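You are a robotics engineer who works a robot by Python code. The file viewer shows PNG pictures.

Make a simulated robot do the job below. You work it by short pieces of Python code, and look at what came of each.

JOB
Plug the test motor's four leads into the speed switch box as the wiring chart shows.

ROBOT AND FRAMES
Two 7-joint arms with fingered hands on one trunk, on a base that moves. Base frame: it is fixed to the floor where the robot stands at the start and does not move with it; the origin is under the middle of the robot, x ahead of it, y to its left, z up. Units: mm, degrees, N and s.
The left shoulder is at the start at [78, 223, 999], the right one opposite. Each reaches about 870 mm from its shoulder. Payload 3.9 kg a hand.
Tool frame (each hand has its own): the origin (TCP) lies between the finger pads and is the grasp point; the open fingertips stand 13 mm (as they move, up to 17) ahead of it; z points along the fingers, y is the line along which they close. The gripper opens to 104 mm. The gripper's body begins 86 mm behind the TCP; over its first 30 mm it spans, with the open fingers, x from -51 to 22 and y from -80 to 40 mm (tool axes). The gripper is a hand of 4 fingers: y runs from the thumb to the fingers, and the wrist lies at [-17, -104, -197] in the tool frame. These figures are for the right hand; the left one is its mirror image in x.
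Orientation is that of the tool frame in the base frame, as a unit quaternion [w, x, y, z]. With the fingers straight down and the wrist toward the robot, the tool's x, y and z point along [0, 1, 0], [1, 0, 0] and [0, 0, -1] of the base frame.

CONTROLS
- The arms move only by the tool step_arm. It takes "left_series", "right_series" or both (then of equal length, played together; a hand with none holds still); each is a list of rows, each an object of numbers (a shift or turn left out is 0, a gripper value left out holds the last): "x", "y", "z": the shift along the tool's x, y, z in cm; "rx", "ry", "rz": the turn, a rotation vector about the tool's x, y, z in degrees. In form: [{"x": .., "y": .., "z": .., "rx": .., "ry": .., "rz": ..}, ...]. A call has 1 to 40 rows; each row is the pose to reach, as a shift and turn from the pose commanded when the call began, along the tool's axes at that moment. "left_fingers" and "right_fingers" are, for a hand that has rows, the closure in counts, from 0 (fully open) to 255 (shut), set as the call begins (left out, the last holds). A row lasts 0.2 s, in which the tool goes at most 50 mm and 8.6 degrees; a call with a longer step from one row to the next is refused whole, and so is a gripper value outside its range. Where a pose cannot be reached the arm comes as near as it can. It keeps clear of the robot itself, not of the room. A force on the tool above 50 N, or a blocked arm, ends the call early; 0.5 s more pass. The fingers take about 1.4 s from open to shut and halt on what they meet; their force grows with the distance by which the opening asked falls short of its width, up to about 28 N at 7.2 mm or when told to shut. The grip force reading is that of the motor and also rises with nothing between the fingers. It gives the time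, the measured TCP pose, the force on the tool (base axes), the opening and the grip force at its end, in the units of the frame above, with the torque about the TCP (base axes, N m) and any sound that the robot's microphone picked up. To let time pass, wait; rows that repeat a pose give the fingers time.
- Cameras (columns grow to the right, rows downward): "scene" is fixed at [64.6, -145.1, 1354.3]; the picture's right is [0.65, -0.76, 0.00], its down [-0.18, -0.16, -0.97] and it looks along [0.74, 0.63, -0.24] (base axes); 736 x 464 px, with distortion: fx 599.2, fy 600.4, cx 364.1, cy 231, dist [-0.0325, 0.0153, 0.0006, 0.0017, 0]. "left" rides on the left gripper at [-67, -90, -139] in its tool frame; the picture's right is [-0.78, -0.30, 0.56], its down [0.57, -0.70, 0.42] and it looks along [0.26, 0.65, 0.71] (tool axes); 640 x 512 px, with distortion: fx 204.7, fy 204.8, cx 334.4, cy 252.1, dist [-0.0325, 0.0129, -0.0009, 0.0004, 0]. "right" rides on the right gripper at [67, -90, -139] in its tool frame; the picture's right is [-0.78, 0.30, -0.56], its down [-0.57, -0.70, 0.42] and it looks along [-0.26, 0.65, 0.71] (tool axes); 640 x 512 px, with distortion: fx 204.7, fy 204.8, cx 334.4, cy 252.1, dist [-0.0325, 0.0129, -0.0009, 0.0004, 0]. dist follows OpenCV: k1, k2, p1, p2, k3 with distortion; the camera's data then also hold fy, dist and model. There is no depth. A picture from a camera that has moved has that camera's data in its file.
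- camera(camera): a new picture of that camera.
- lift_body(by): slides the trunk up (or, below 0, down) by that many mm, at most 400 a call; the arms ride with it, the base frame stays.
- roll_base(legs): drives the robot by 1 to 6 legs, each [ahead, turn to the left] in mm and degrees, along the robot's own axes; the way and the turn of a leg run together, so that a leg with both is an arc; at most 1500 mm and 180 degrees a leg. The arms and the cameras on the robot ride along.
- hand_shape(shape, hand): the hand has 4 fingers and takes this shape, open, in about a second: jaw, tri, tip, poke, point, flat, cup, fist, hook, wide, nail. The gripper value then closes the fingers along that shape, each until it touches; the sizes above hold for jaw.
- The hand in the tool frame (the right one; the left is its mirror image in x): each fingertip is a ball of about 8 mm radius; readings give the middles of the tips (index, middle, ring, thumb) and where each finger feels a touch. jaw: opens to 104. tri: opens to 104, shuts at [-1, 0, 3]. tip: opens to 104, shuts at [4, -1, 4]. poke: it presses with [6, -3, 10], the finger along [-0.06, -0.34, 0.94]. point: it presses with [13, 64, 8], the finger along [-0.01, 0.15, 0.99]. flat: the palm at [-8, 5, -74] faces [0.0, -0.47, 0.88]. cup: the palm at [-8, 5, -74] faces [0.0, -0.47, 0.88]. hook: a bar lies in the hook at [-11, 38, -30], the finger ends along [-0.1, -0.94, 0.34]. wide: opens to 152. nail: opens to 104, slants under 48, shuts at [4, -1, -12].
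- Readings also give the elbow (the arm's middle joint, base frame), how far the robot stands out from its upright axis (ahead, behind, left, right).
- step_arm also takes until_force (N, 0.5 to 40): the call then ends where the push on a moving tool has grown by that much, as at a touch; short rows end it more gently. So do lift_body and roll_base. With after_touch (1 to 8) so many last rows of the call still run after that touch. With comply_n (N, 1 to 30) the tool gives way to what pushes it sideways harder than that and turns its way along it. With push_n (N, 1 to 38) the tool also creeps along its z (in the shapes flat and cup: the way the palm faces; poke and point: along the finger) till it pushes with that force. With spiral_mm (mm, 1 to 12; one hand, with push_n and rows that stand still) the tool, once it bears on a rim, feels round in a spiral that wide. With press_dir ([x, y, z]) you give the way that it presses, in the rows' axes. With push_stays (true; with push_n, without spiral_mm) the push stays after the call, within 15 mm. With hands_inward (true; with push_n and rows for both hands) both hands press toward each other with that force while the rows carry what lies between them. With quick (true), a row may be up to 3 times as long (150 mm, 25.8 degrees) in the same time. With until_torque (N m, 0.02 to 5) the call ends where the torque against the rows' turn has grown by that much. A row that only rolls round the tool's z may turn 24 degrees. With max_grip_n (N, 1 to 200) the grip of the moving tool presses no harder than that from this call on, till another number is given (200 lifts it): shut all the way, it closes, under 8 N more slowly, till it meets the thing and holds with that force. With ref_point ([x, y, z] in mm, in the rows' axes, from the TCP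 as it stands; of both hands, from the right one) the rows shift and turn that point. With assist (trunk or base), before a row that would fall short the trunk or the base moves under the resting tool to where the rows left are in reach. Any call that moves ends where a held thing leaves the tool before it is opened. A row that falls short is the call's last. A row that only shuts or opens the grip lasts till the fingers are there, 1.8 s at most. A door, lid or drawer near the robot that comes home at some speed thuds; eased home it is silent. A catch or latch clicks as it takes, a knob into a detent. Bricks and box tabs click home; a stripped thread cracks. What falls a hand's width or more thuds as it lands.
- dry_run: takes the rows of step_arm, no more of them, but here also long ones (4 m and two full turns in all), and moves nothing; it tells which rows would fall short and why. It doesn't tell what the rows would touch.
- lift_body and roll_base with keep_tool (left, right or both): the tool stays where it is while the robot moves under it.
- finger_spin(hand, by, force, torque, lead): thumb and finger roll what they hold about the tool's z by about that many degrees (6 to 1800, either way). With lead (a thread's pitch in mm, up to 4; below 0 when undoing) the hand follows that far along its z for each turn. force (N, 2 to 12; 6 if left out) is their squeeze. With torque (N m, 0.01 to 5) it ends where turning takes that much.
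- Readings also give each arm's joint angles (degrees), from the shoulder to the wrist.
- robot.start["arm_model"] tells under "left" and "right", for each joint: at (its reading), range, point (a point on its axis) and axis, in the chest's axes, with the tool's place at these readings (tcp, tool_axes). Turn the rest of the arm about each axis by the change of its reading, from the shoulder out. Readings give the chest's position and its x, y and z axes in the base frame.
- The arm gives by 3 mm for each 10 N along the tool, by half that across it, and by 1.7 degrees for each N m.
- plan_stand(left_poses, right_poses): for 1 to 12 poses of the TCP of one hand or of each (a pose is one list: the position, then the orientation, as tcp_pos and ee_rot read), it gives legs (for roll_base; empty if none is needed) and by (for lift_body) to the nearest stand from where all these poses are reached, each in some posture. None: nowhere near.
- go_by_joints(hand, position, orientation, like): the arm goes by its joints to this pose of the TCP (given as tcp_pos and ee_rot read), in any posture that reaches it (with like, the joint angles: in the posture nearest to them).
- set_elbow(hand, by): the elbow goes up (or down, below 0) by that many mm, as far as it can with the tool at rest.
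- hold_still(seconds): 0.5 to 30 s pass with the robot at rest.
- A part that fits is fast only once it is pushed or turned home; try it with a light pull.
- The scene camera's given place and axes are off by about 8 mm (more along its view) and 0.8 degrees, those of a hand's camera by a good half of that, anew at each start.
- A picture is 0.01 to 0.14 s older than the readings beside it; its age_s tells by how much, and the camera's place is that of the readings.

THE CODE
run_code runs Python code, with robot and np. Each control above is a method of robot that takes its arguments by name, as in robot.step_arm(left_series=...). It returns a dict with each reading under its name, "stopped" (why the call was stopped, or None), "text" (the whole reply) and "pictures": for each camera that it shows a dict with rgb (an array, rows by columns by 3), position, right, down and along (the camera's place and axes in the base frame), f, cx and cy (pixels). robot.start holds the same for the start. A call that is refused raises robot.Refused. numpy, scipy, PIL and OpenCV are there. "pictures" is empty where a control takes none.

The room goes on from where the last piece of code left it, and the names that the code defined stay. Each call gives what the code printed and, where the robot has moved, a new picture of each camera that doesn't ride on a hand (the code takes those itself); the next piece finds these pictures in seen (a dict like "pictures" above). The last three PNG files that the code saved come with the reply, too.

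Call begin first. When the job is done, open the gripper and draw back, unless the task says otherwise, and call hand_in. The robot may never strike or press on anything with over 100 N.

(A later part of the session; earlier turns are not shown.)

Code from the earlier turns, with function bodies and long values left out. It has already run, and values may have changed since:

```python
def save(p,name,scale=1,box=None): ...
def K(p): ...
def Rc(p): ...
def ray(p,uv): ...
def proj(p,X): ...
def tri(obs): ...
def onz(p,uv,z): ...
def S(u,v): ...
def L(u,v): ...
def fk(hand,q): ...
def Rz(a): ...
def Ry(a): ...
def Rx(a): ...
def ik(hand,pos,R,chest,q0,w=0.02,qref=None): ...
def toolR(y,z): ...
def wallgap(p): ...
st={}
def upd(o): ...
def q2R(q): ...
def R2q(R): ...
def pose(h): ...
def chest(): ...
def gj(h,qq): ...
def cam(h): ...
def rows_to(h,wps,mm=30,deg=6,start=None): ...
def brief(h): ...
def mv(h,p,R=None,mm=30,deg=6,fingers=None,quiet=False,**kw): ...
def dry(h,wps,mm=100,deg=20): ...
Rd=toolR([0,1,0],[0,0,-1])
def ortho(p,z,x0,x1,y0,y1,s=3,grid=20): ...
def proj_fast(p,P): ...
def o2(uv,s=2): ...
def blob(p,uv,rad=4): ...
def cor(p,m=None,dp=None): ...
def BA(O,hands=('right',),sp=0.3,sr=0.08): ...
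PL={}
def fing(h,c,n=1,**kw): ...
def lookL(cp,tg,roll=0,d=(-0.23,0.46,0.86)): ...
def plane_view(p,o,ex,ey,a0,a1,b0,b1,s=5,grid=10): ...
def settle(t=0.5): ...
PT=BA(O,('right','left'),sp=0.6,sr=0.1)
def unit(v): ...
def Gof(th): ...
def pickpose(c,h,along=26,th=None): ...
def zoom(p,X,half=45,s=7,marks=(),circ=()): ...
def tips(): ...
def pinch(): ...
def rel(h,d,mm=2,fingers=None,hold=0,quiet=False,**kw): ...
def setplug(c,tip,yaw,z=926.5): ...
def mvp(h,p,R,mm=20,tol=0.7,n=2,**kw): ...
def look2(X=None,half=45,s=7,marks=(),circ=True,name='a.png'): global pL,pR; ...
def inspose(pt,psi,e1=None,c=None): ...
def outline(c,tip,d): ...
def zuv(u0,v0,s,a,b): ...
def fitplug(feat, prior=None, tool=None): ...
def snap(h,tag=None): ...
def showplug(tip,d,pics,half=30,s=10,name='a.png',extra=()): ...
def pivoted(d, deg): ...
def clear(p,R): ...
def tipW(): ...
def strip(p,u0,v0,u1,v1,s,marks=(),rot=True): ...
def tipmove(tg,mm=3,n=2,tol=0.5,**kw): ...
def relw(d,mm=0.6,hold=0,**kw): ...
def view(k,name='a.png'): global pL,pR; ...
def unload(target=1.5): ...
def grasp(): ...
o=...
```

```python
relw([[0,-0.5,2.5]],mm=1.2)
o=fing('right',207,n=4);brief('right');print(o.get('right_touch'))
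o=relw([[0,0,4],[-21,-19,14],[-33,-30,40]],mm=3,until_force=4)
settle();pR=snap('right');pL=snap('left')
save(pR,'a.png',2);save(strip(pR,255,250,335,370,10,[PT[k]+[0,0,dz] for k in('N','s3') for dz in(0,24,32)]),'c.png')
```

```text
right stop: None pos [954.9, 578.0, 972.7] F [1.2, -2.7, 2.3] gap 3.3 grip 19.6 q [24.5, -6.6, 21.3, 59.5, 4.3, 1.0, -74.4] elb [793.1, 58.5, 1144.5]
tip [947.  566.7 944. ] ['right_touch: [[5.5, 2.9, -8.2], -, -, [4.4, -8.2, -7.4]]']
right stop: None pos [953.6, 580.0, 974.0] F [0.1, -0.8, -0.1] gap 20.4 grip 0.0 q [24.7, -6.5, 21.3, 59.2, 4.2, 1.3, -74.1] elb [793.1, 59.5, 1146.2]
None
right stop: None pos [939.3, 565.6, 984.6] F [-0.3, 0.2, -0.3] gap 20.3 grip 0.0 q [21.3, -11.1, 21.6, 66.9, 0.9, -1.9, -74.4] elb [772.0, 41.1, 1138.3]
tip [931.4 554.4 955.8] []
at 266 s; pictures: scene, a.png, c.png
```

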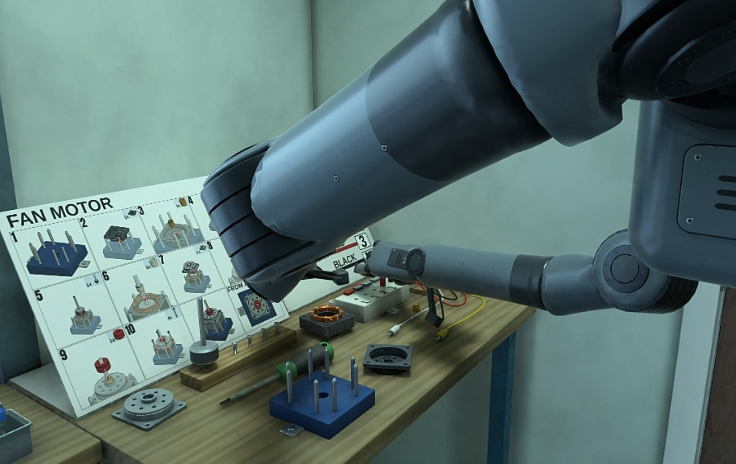

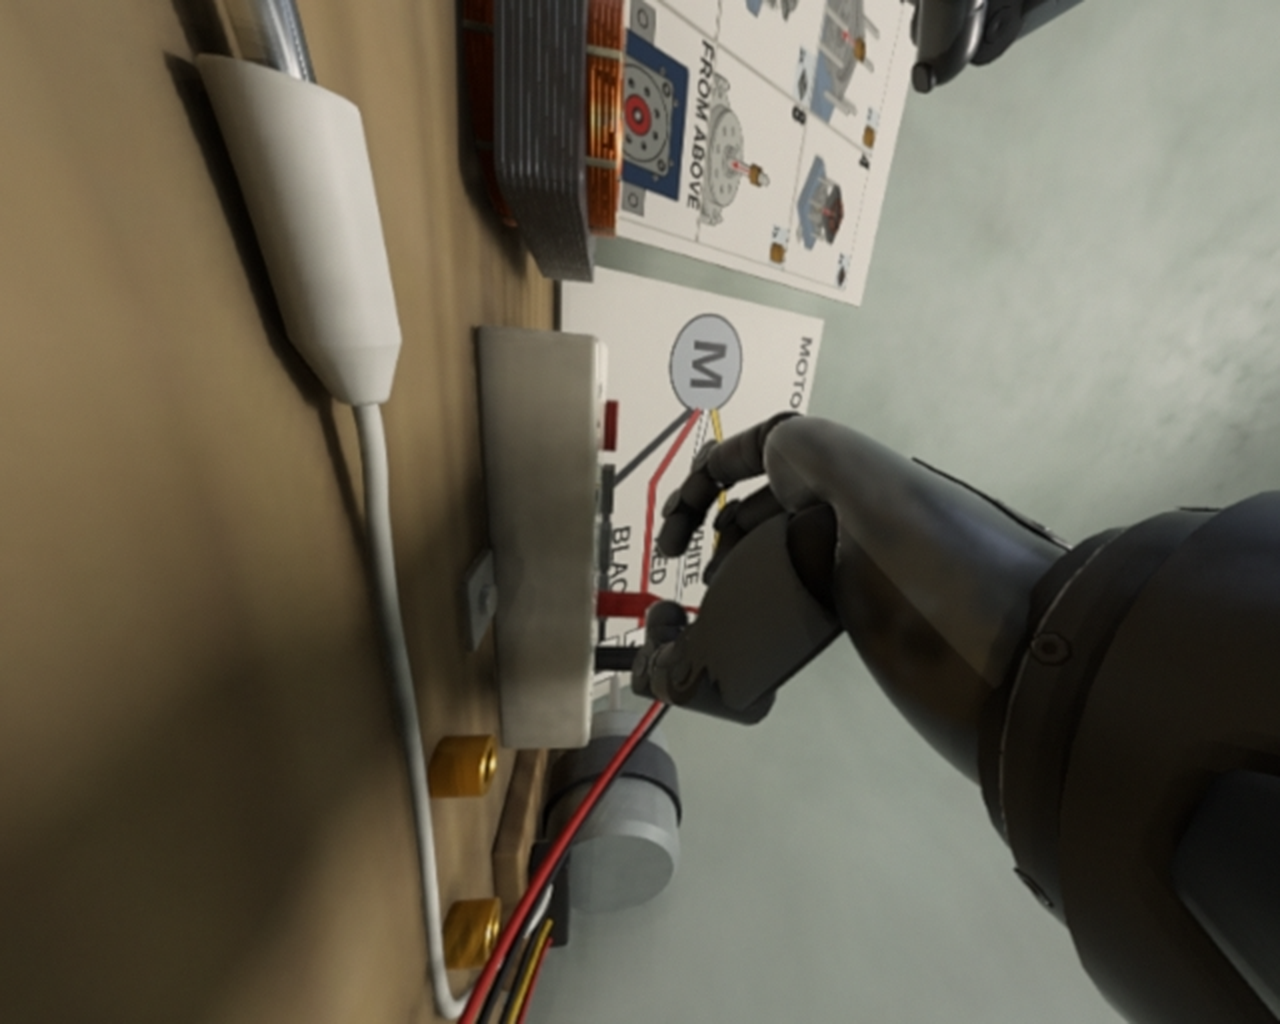

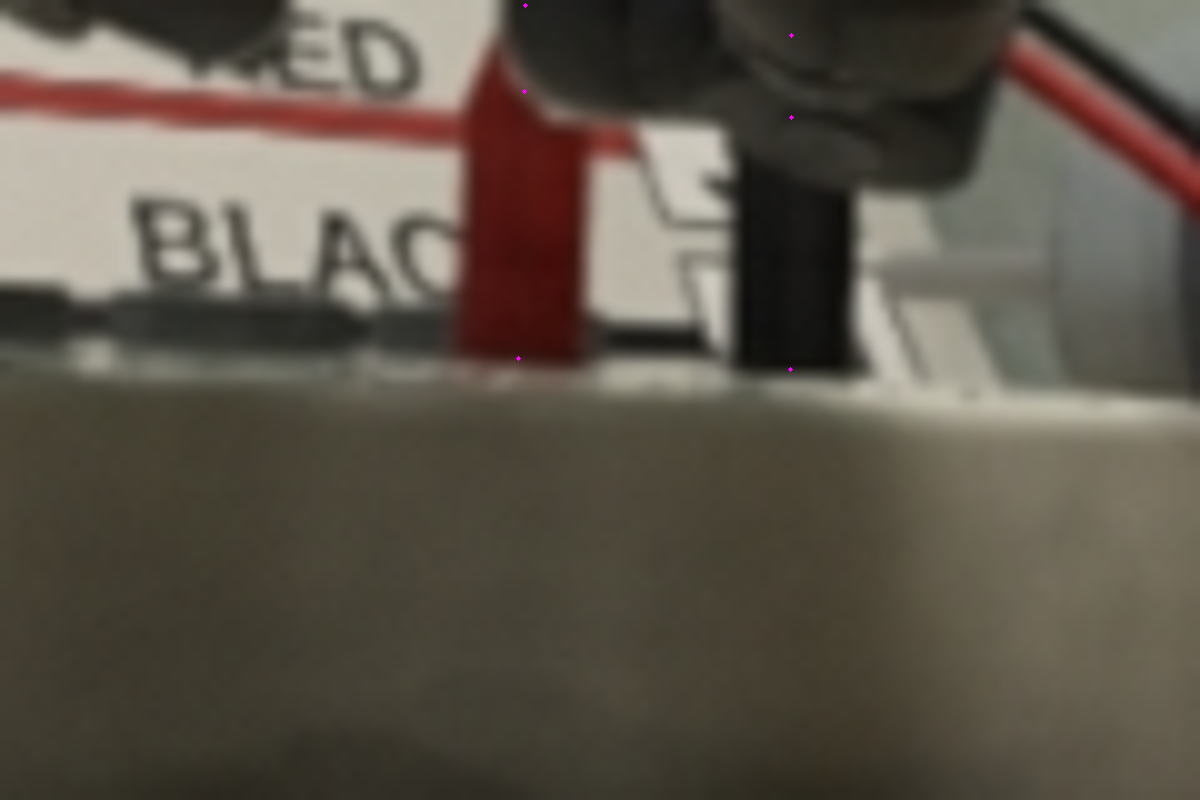

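```python
print(o['text'][-500:])
o=upd(robot.set_elbow(hand='right',by=25));brief('right')
o=relw([[-8,-8,6],[-16,-16,30]],mm=4,until_force=4);print(o['text'][-200:])
settle();pR=snap('right');save(pR,'a.png',2)
```

```text
ht_elbow: [772.0, 41.1, 1138.3]
right hand out of reach, approached as far as the arm can: row 12 (row 12: the arm would meet the robot's body; short by 4.0 mm and 0.0 degrees)
right joints allow a turn about the tool's z of: [0.0, -140.0]
trunk travel left (down, up): [-850.0, 90.0]
robot x, y, heading: [598.4, -151.4, 88.6]
stands out: [755.0, 235.0, 321.0, 351.0]
chest position: [599.4, -153.2, 1397.0]
chest axes: [[0.0229, 0.9997, -0.0001], [-0.9997, 0.0229, -0.0001], [-0.0001, 0.0001, 1.0]]
right stop: None pos [939.5, 565.9, 984.9] F [0.6, -0.5, -0.9] gap 20.3 grip 0.0 q [21.4, -11.1, 21.6, 66.8, 0.9, -1.9, -74.4] elb [772.0, 41.1, 1138.3]
right stop: None pos [939.6, 565.9, 984.8] F [0.4, -1.3, -0.8] gap 20.3 grip 0.0 q [21.3, -11.1, 21.6, 66.8, 0.9, -1.9, -74.4] elb [772.0, 41.1, 1138.3]
tip [931.7 554.7 956. ] []
, y, heading: [598.4, -151.4, 88.6]
stands out: [755.0, 235.0, 321.0, 351.0]
chest position: [599.5, -153.1, 1397.0]
chest axes: [[0.0229, 0.9997, -0.0002], [-0.9997, 0.0229, 0.0], [0.0, 0.0002, 1.0]]
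at 267 s; pictures: scene, a.png
```

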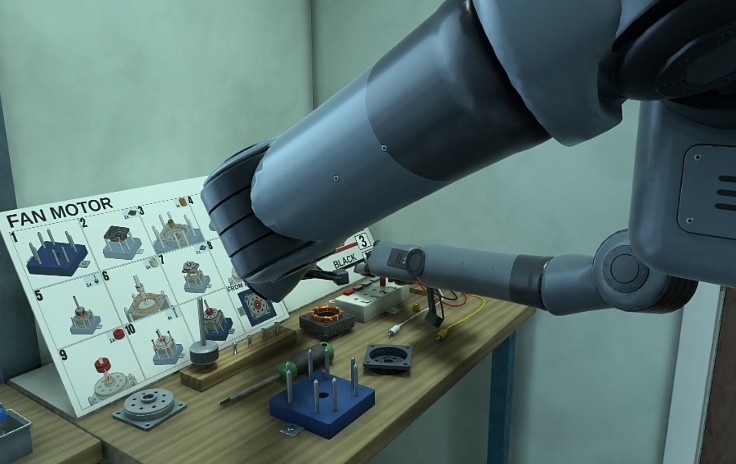

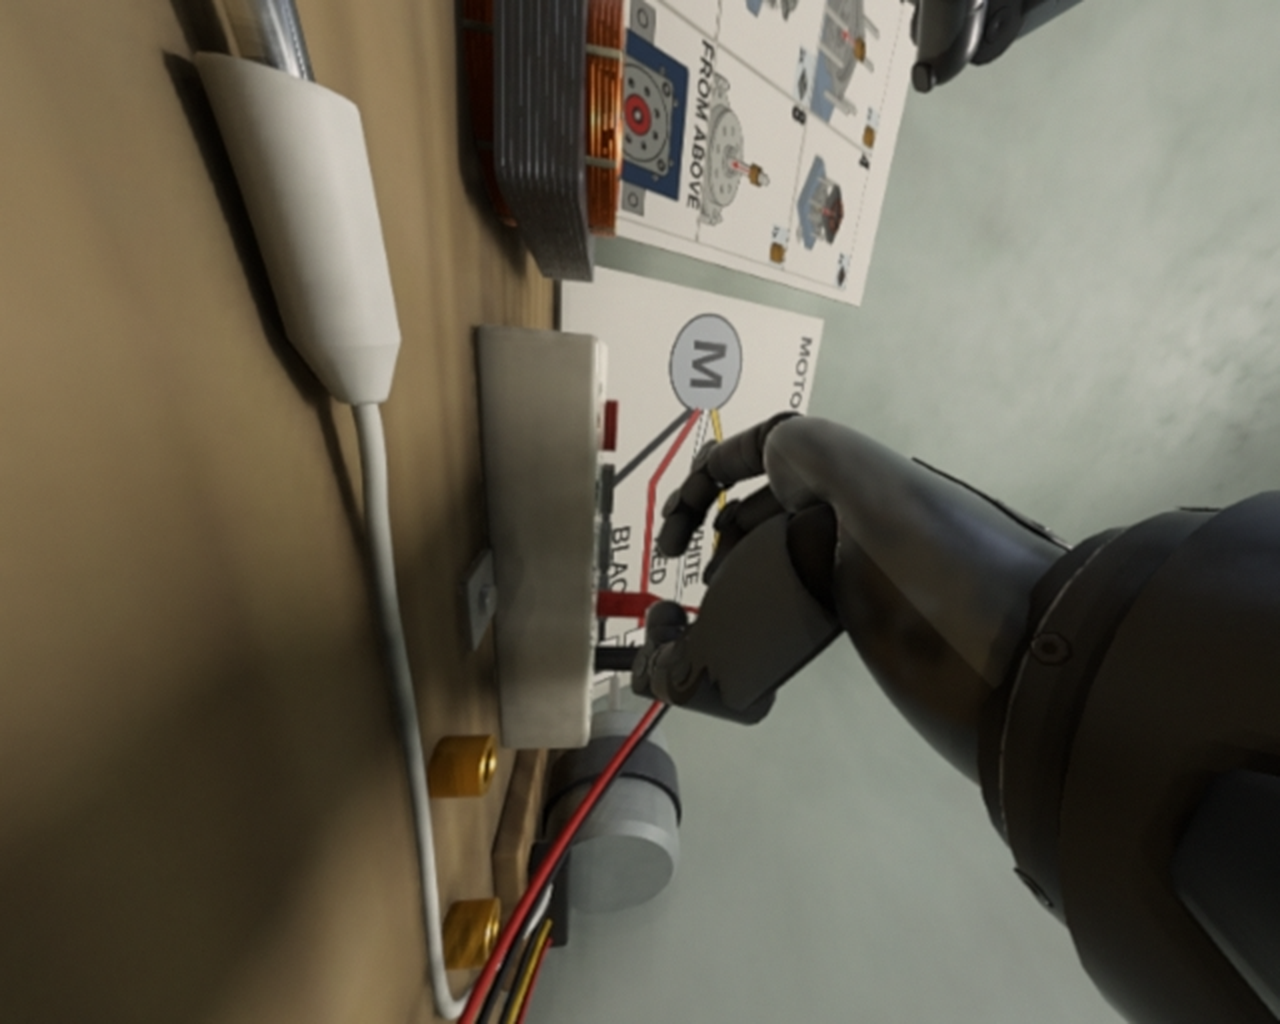

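```python
p,R=pose('right')
for d,yaw in [([0,-15,8],8),([-5,-25,15],15),([-10,-40,40],15),([0,0,30],0)]:
    print(d,yaw);dry('right',[(p+d,Rz(yaw)@R)],mm=8,deg=3)
```

```text
[0, -15, 8] 8
every row is in reach
right fingertips at the last pose, as now bent (base frame): [[916.0, 552.0, 996.0], [922.0, 515.0, 1021.0], [930.0, 510.0, 1040.0], [943.0, 528.0, 992.0]]
[-5, -25, 15] 15
every row is in reach
right fingertips at the last pose, as now bent (base frame): [[910.0, 539.0, 1003.0], [922.0, 504.0, 1028.0], [930.0, 499.0, 1047.0], [941.0, 519.0, 999.0]]
[-10, -40, 40] 15
every row is in reach
right fingertips at the last pose, as now bent (base frame): [[906.0, 524.0, 1029.0], [917.0, 489.0, 1053.0], [925.0, 484.0, 1072.0], [936.0, 504.0, 1024.0]]
[0, 0, 30] 0
every row is in reach
right fingertips at the last pose, as now bent (base frame): [[916.0, 570.0, 1018.0], [917.0, 533.0, 1043.0], [925.0, 526.0, 1061.0], [940.0, 542.0, 1014.0]]
at 267 s; pictures: scene
```

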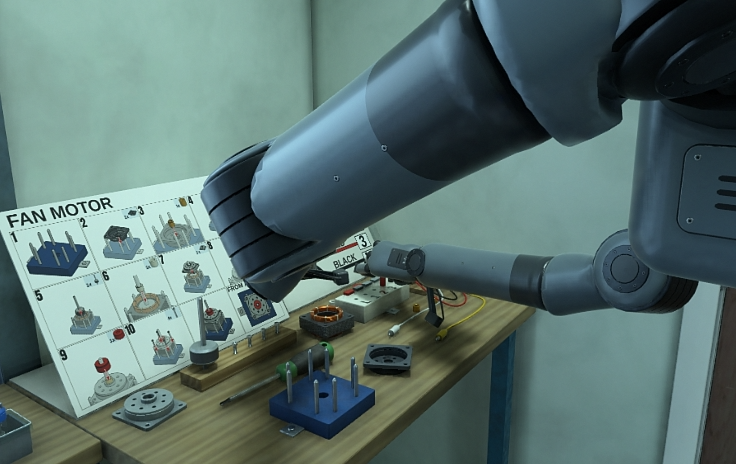

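```python
mv('right',p+[-15,-35,35],Rz(15)@R,mm=5,deg=2,until_force=4)
settle();pR=snap('right');save(pR,'c.png',2)
p,R=pose('right');mv('right',p+[-15,-35,55],R,mm=12)
pl_,Rl_=lookL(np.array([620,370,1120.]),[850,460,960],-20);print(pl_)
mv('left',pl_,Rl_)
mv('right',[930,480,1085],Rz(15)@Ry(-10)@Rd,mm=20,deg=5)
o=upd(robot.set_elbow(hand='right',by=35));brief('right')
settle();pR=snap('right');pL=snap('left')
save(pR,'a.png',2);save(ortho(cor(pR),926.5,800,930,360,490,7,10),'b.png')
```

```text
right stop: None pos [923.2, 529.1, 1020.7] F [0.0, -0.2, -1.0] gap 20.3 grip 0.1 q [5.6, 13.6, -6.9, 85.2, 11.3, -8.1, -54.4] elb [887.9, -31.7, 1118.6]
right stop: None pos [908.0, 494.1, 1074.1] F [-0.5, 0.0, 0.3] gap 20.3 grip 0.0 q [-0.7, 12.3, -6.5, 101.0, 6.8, -17.8, -51.7] elb [883.9, -64.5, 1108.5]
[ 690.8  508.9 1032.9]
left stop: None pos [690.8, 507.8, 1033.9] F [-0.1, -1.2, 0.4] gap 0.1 grip 0.0 q [81.9, 31.3, -103.2, 76.0, 151.5, 9.9, -48.8] elb [336.5, 226.6, 1379.9]
right stop: None pos [931.4, 482.2, 1085.1] F [0.0, 0.7, -0.2] gap 20.3 grip 0.0 q [22.7, 13.2, 4.2, 94.9, 12.8, -79.2, -15.8] elb [886.8, 56.8, 1149.9]
right stop: None pos [931.8, 481.7, 1085.2] F [-0.6, 0.5, -0.5] gap 20.3 grip 0.1 q [20.7, 34.2, -11.9, 97.6, 27.6, -72.1, 1.5] elb [978.3, 44.3, 1183.5]
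at 278 s; pictures: scene, c.png, a.png, b.png
```

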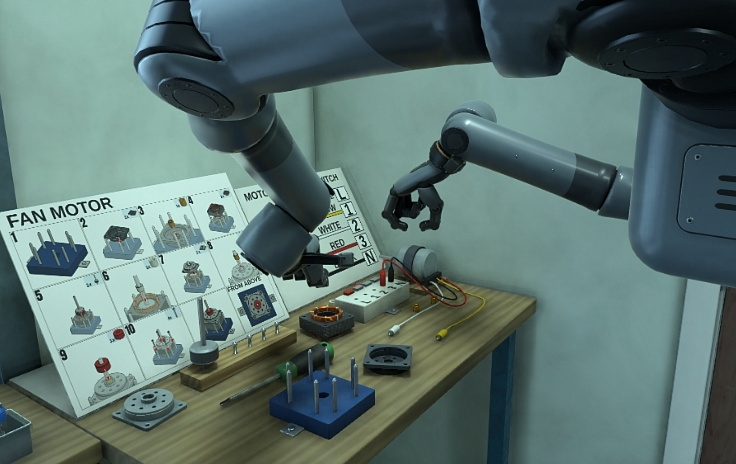

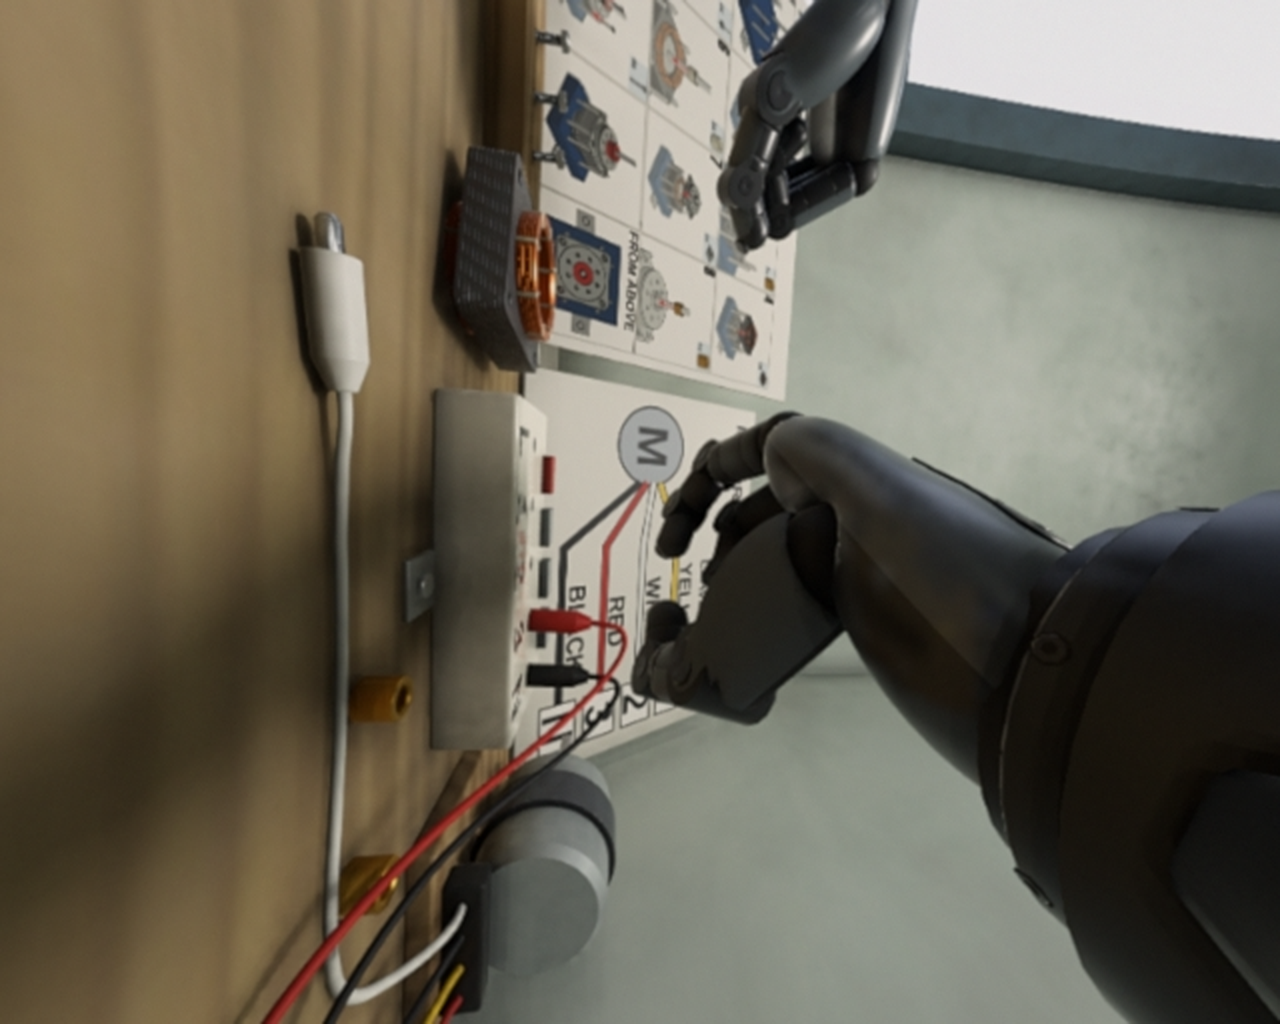

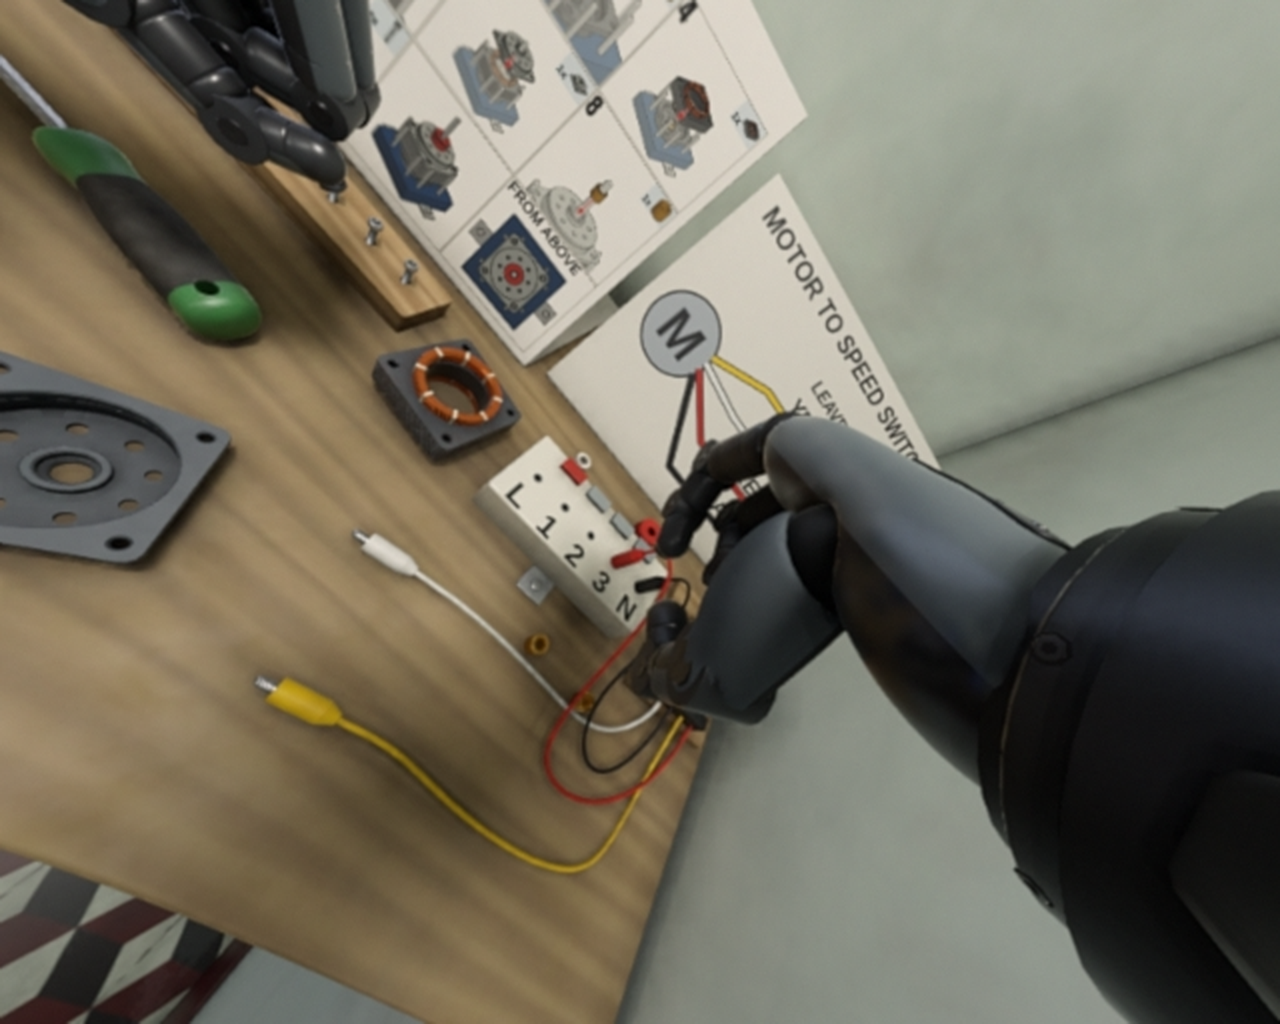

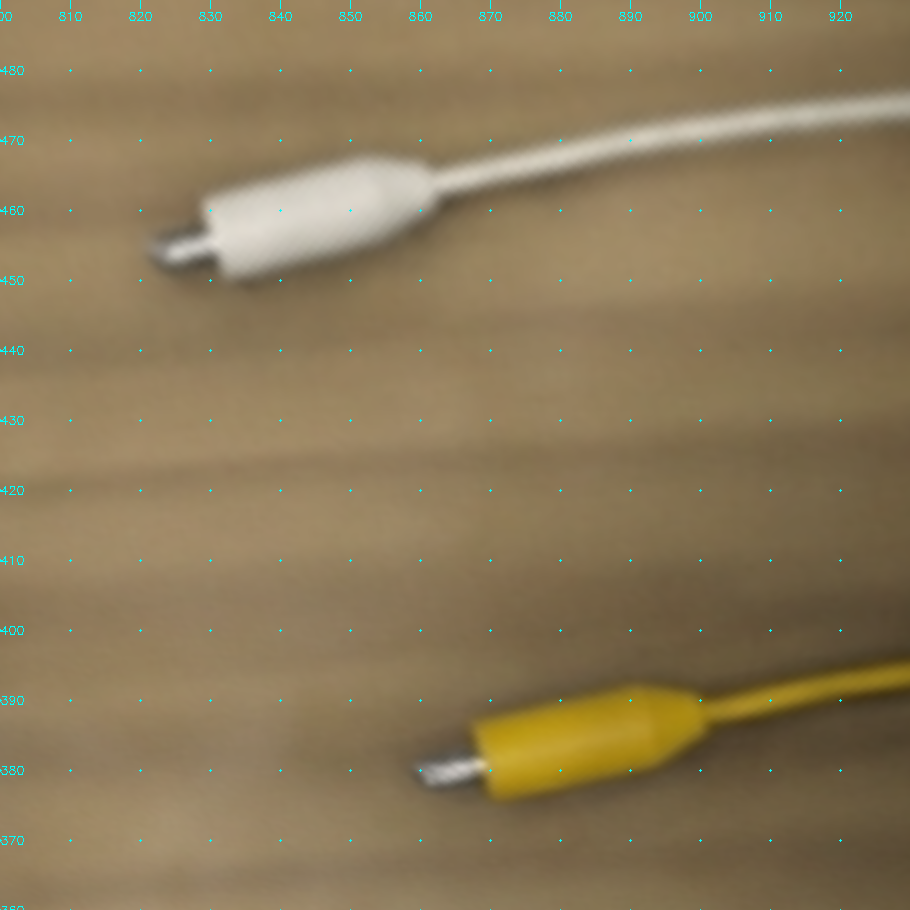

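```python
setplug('white',(821.3,453.8),13.5)
upd(robot.hand_shape(shape='tip',hand='right'));fing('right',200,n=2);print(st['right_finger_gap'],st['right_fingertips'])
Rw=Rz(5)@Rd
a,b=PL['white'];c=a+(b-a)*24/42
tcp=c-Rw@np.array([8,0,3.]);tcp[2]=1000
mv('right',tcp,Rw,mm=20)
tcp[2]=950;mvp('right',tcp,Rw,mm=10,n=1,tol=1.5)
o=rel('right',[0,0,-13],mm=2,until_force=3);print(o.get('right_touch'),tips())
look2(half=60,s=6,marks=[a,b])
```

```text
19.3 [[8.2, 17.3, 3.2], [-11.3, -3.5, -45.8], [-29.3, -6.8, -54.1], [-0.1, -20.3, 3.3]]
right stop: None pos [853.2, 457.3, 1000.1] F [-0.1, -0.2, -0.1] gap 20.5 grip 0.0 q [14.1, 22.7, -16.2, 95.6, 16.1, -65.9, 16.8] elb [926.7, 11.8, 1143.1]
right stop: None pos [852.2, 459.5, 950.4] F [0.1, 0.4, 0.8] gap 20.5 grip 0.1 q [13.8, 21.3, -18.1, 88.0, 15.0, -58.5, 15.7] elb [920.2, 11.4, 1140.6]
right stop: None pos [851.5, 460.4, 937.3] F [0.3, 0.4, -0.2] gap 20.5 grip 0.1 q [13.6, 20.8, -18.4, 86.1, 14.5, -56.5, 15.8] elb [915.4, 9.0, 1137.3]
None [[841.4 477.8 932.3]
 [863.  458.  983.1]
 [881.2 456.4 991.5]
 [853.5 440.2 934. ]]
at 287 s; pictures: scene, a.png
```

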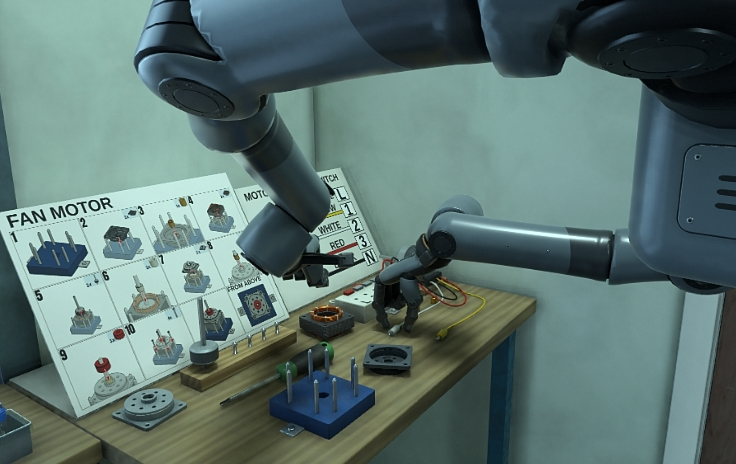

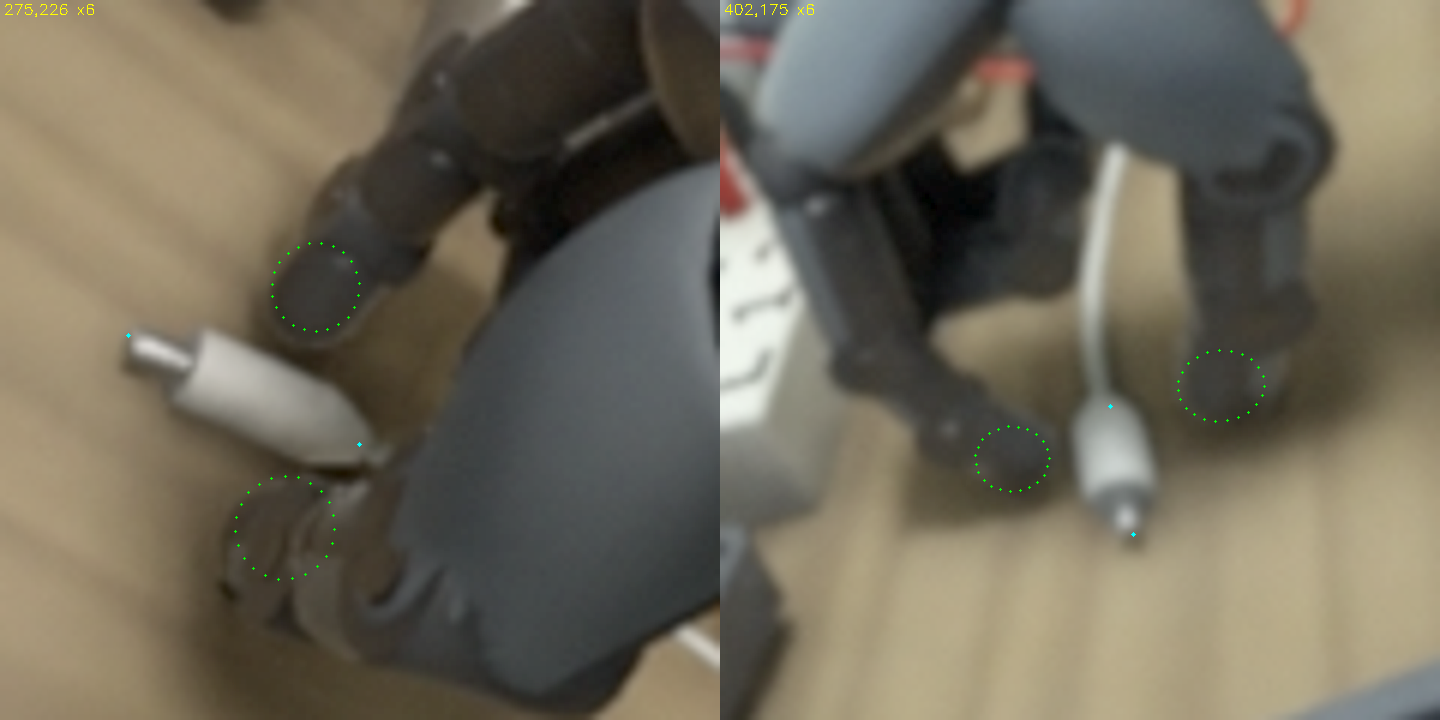

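```python
rel('right',[1,-1,-1],mm=1,until_force=3)
fing('right',226,n=2);print(st['right_finger_gap'])
o=rel('right',[4,-17,0],mm=2,until_force=4)
fing('right',200,n=2)
rel('right',[0,0,45],mm=8)
upd(robot.hand_shape(shape='nail',hand='right'));fing('right',207,n=2)
setplug('white',(825,438),18)
p,R=pickpose('white',985,along=27);mv('right',p+[25,10,0],R,mm=15,deg=4)
settle(1);pR=snap('right');save(ortho(cor(pR),926.5,800,930,360,490,7,10),'b.png')
```

```text
right stop: None pos [853.4, 459.0, 937.0] F [0.9, 0.0, -0.7] gap 20.5 grip 0.0 q [13.4, 20.9, -18.3, 86.3, 14.5, -56.4, 15.7] elb [915.9, 11.4, 1138.6]
11.6
right stop: None pos [857.9, 441.5, 935.7] F [0.8, 0.2, 0.3] gap 14.4 grip 0.0 q [10.1, 21.6, -18.0, 90.0, 14.1, -56.8, 15.7] elb [921.1, -6.3, 1134.4]
right stop: None pos [858.8, 442.1, 980.9] F [0.2, 0.0, 0.4] gap 24.1 grip 0.0 q [10.8, 23.1, -16.3, 96.6, 15.8, -63.7, 16.0] elb [929.2, -0.3, 1134.2]
right stop: None pos [873.5, 455.8, 972.9] F [-0.1, 0.2, -0.6] gap 19.5 grip 0.1 q [14.9, 23.2, -5.4, 86.7, 40.3, -63.8, 11.2] elb [934.4, 17.5, 1146.9]
at 299 s; pictures: scene, b.png
```

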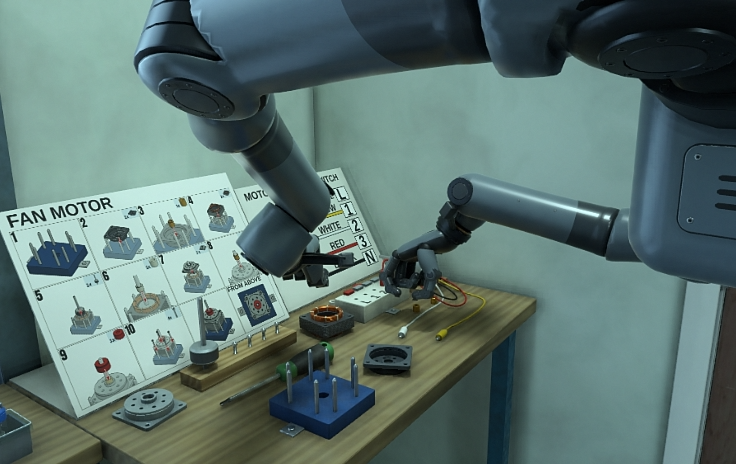

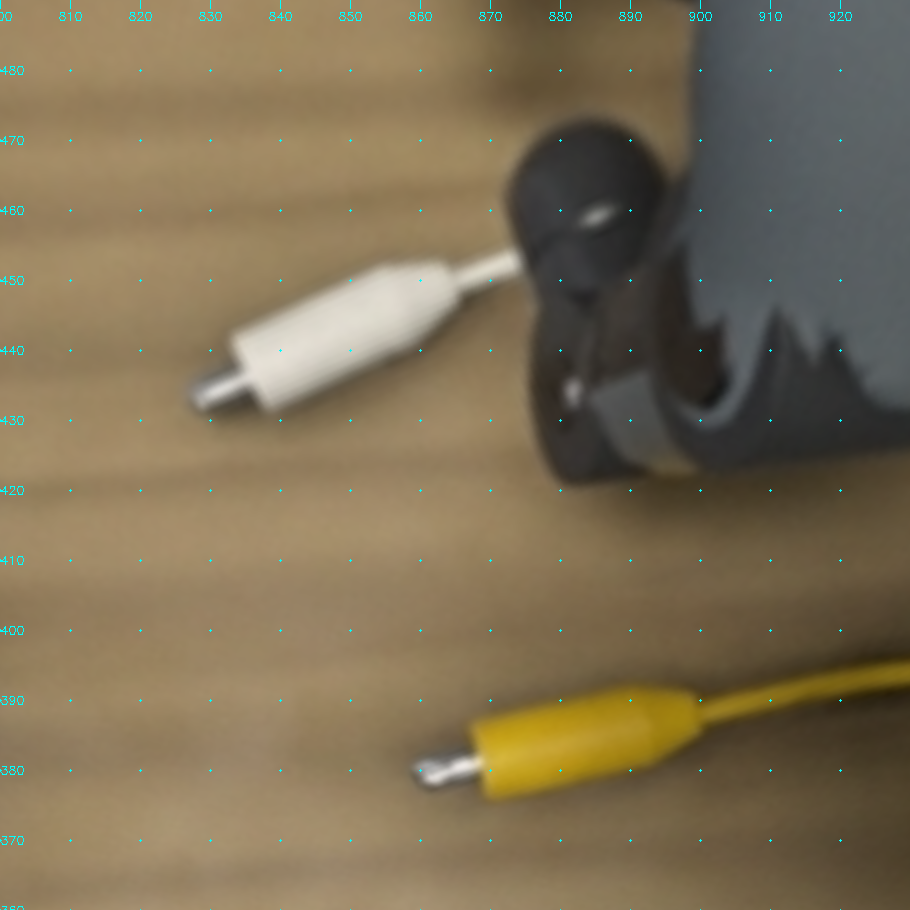

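```python
setplug('white',(826.8,433),23.6)
p,R=pickpose('white',965,along=26.5);mv('right',p,R,mm=12,deg=4)
p,R=pickpose('white',945,along=26.5);mvp('right',p,R,mm=8,n=1,tol=1.5)
o=rel('right',[0,-0.5,-20],mm=0.9,until_force=3);print(o.get('right_touch'))
a,b=PL['white'];look2(marks=[a,b],half=60,s=6);print(pinch(),a+(b-a)*26.5/42)
```

```text
right stop: None pos [851.4, 442.5, 952.0] F [-0.6, 0.4, 0.7] gap 19.5 grip 0.1 q [14.0, 22.5, -7.6, 85.8, 42.8, -62.7, 6.1] elb [931.7, 14.0, 1144.0]
right stop: None pos [849.6, 444.3, 932.4] F [-0.5, 0.4, -0.2] gap 19.5 grip 0.0 q [14.5, 21.8, -8.3, 82.2, 43.0, -60.0, 4.3] elb [924.7, 16.0, 1141.4]
right stop: stopped in row 22 (right hand): the force on the tool changed by as much as was asked; the commanded pose now lies on the row's line, as far along as the tool got pos [850.0, 444.7, 916.9] F [0.8, -0.1, 1.2] gap 19.2 grip 0.1 q [14.8, 21.3, -8.7, 79.4, 43.4, -57.9, 2.8] elb [923.2, 17.0, 1143.1]
[None, None, None, [-5.5, -11.5, -5.2]]
[850.7 444.8 930. ] [851.1 443.6 926.5]
at 307 s; pictures: scene, a.png
```

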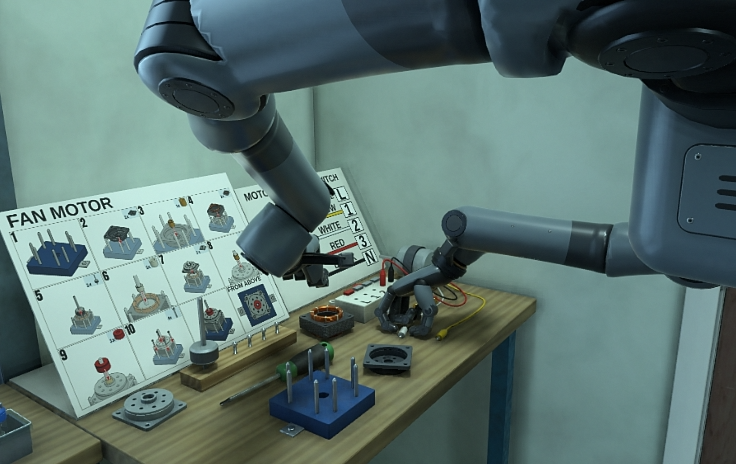

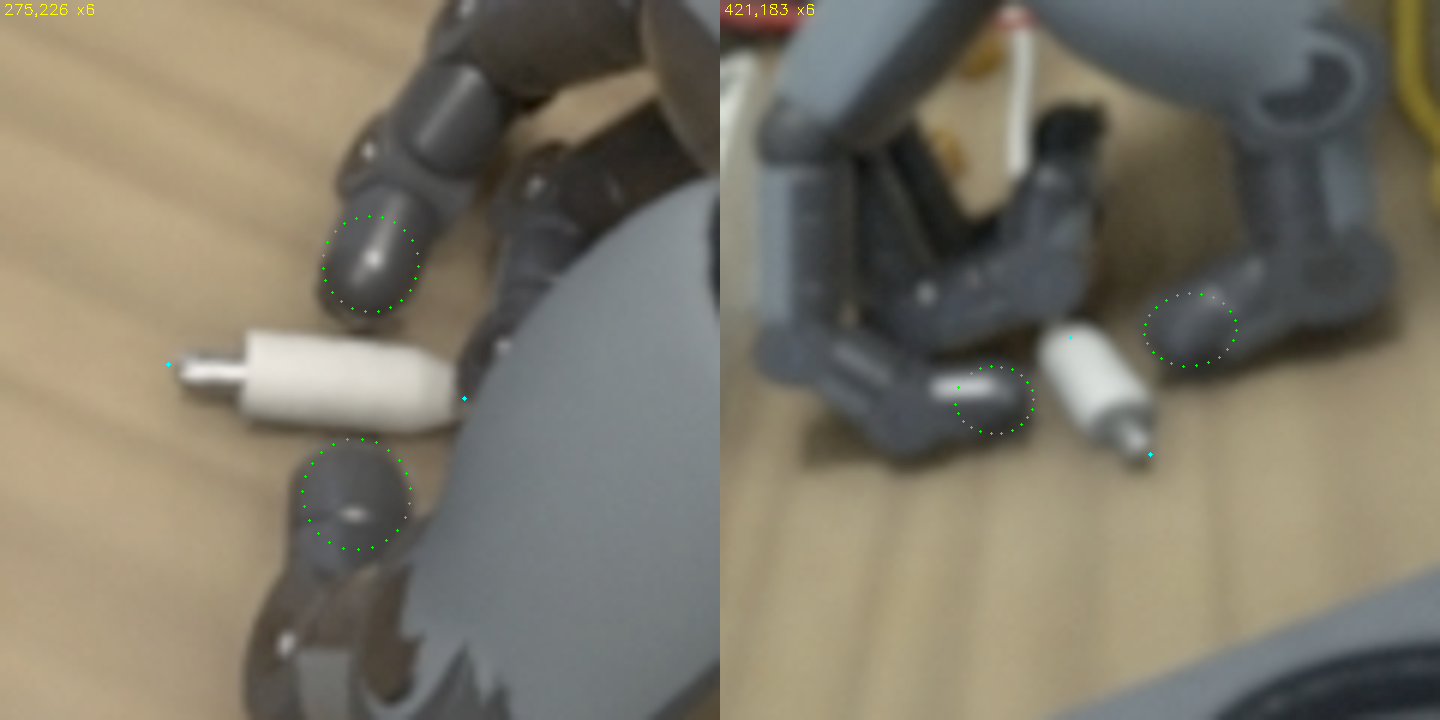

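```python
grasp()
o=rel('right',[1,0,12],mm=6,hold=2);print(st['right_fingertips'],o.get('right_touch'))
o=fing('right',255,n=6,max_grip_n=14);brief('right');print(st['right_fingertips'],o.get('right_touch'))
look2(half=45,s=7);brief('right')
```

```text
right stop: None pos [850.3, 444.6, 916.5] F [-0.2, -1.0, 2.6] gap 19.7 grip 0.0 q [14.9, 21.2, -8.8, 79.1, 43.4, -57.8, 2.7] elb [923.2, 17.0, 1143.1]
[None, None, None, [-3.8, -12.1, -6.7]]
right stop: None pos [850.0, 444.6, 916.4] F [-0.2, 0.3, 3.8] gap 6.8 grip 4.6 q [14.8, 21.2, -8.8, 79.2, 43.4, -57.8, 2.7] elb [923.2, 17.0, 1143.1]
[[7.7, 8.2, -11.8], [-10.7, -3.0, -54.3], [-30.8, -6.0, -61.7], [2.2, -13.8, -14.9]] [[4.7, 3.4, -10.7], None, None, [-0.7, -8.0, -8.3]]
right stop: None pos [851.1, 444.3, 926.1] F [-0.8, 0.3, -1.1] gap 6.3 grip 2.9 q [14.6, 21.7, -8.4, 81.1, 43.3, -59.2, 3.7] elb [925.5, 16.5, 1142.8]
[[7.7, 8.2, -11.8], [-10.8, -2.4, -51.5], [-29.5, -6.0, -61.6], [0.2, -14.4, -14.1]] [[5.3, 2.8, -10.1], None, None, [2.0, -7.8, -10.5]]
right stop: None pos [850.9, 444.3, 926.1] F [-0.1, -0.8, -0.2] gap 5.4 grip 6.0 q [14.6, 21.7, -8.4, 81.1, 43.3, -59.2, 3.6] elb [925.5, 16.5, 1142.8]
[[7.7, 8.2, -11.8], [-11.1, -1.8, -57.2], [-29.7, -5.4, -64.0], [1.0, -13.4, -13.5]] [[5.0, 3.5, -9.8], None, None, [3.4, -8.6, -9.6]]
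right stop: None pos [850.9, 444.3, 926.1] F [-0.2, 0.6, 0.0] gap 5.4 grip 6.7 q [14.6, 21.7, -8.4, 81.1, 43.3, -59.2, 3.6] elb [925.5, 16.5, 1142.8]
at 313 s; pictures: scene, a.png
```

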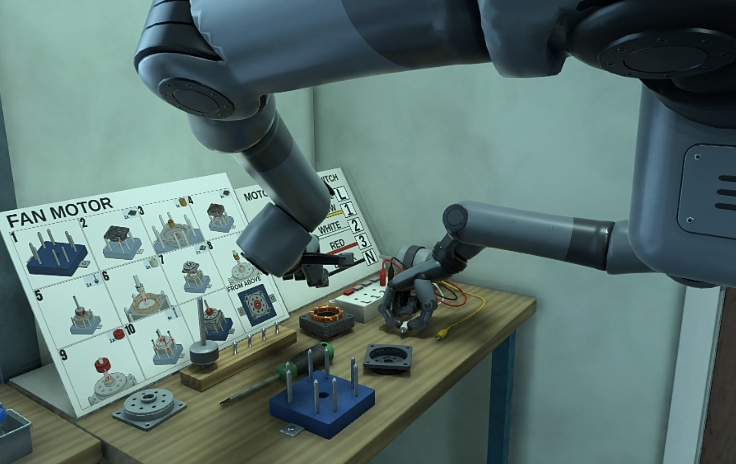

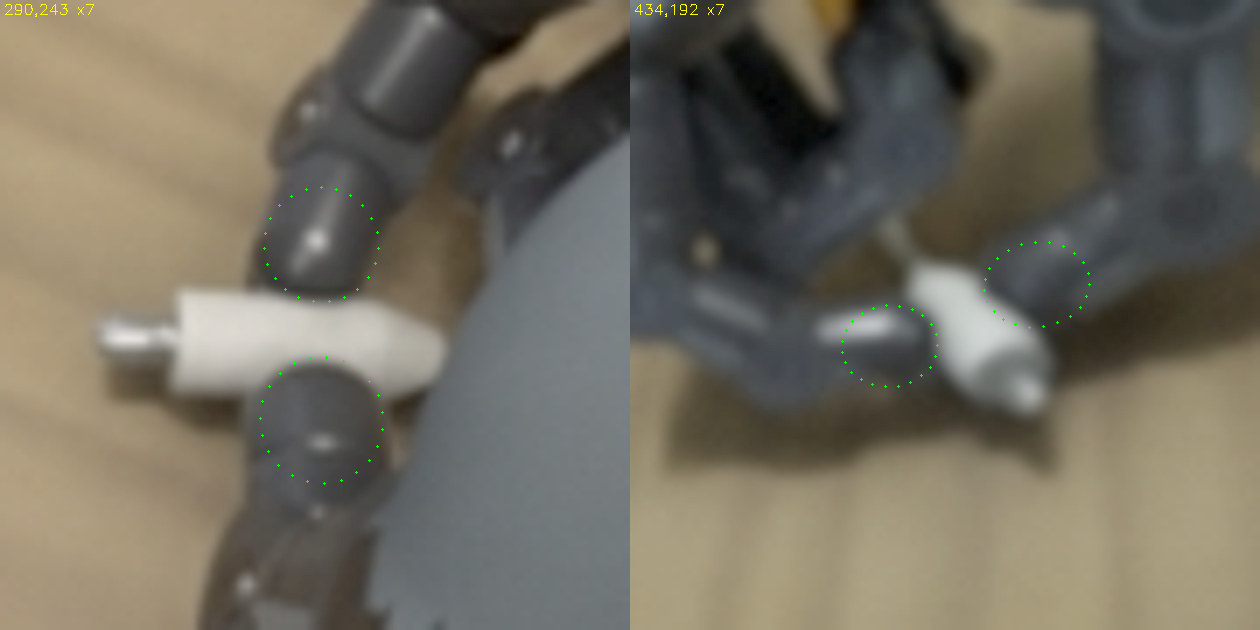

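```python
rel('right',[35,5,70],mm=7)
pl_,Rl_=lookL(np.array([660,400,1095.]),[905,462,1030],-20);print(pl_)
mv('left',pl_,Rl_)
p,R=inspose([905,462,1045],62)
mv('right',p,R,mm=10,deg=4)
look2(half=45,circ=False);brief('right')
save(pR,'c.png',2)
```

```text
right stop: None pos [887.6, 450.2, 996.6] F [-0.2, -0.4, 0.6] gap 5.3 grip 5.9 q [15.9, 26.9, -3.9, 88.1, 47.3, -68.3, 5.8] elb [951.2, 21.1, 1153.5]
[ 768.6  534.3 1049.4]
left stop: None pos [768.9, 534.6, 1050.5] F [-0.1, -0.4, 0.2] gap 0.1 grip 0.2 q [49.4, 8.9, -39.9, 50.7, 119.0, -23.8, -74.5] elb [394.8, 165.6, 1226.8]
right stop: None pos [912.0, 475.1, 1042.0] F [-0.3, -0.4, 0.7] gap 5.1 grip 6.6 q [-4.7, 22.0, -12.8, 94.4, -12.2, -2.3, -30.1] elb [926.1, -86.0, 1124.5]
right stop: None pos [911.9, 475.2, 1042.1] F [-1.1, -0.7, -0.2] gap 5.1 grip 6.2 q [-4.7, 22.0, -12.8, 94.4, -12.2, -2.3, -30.0] elb [926.1, -86.0, 1124.5]
at 324 s; pictures: scene, a.png, c.png
```

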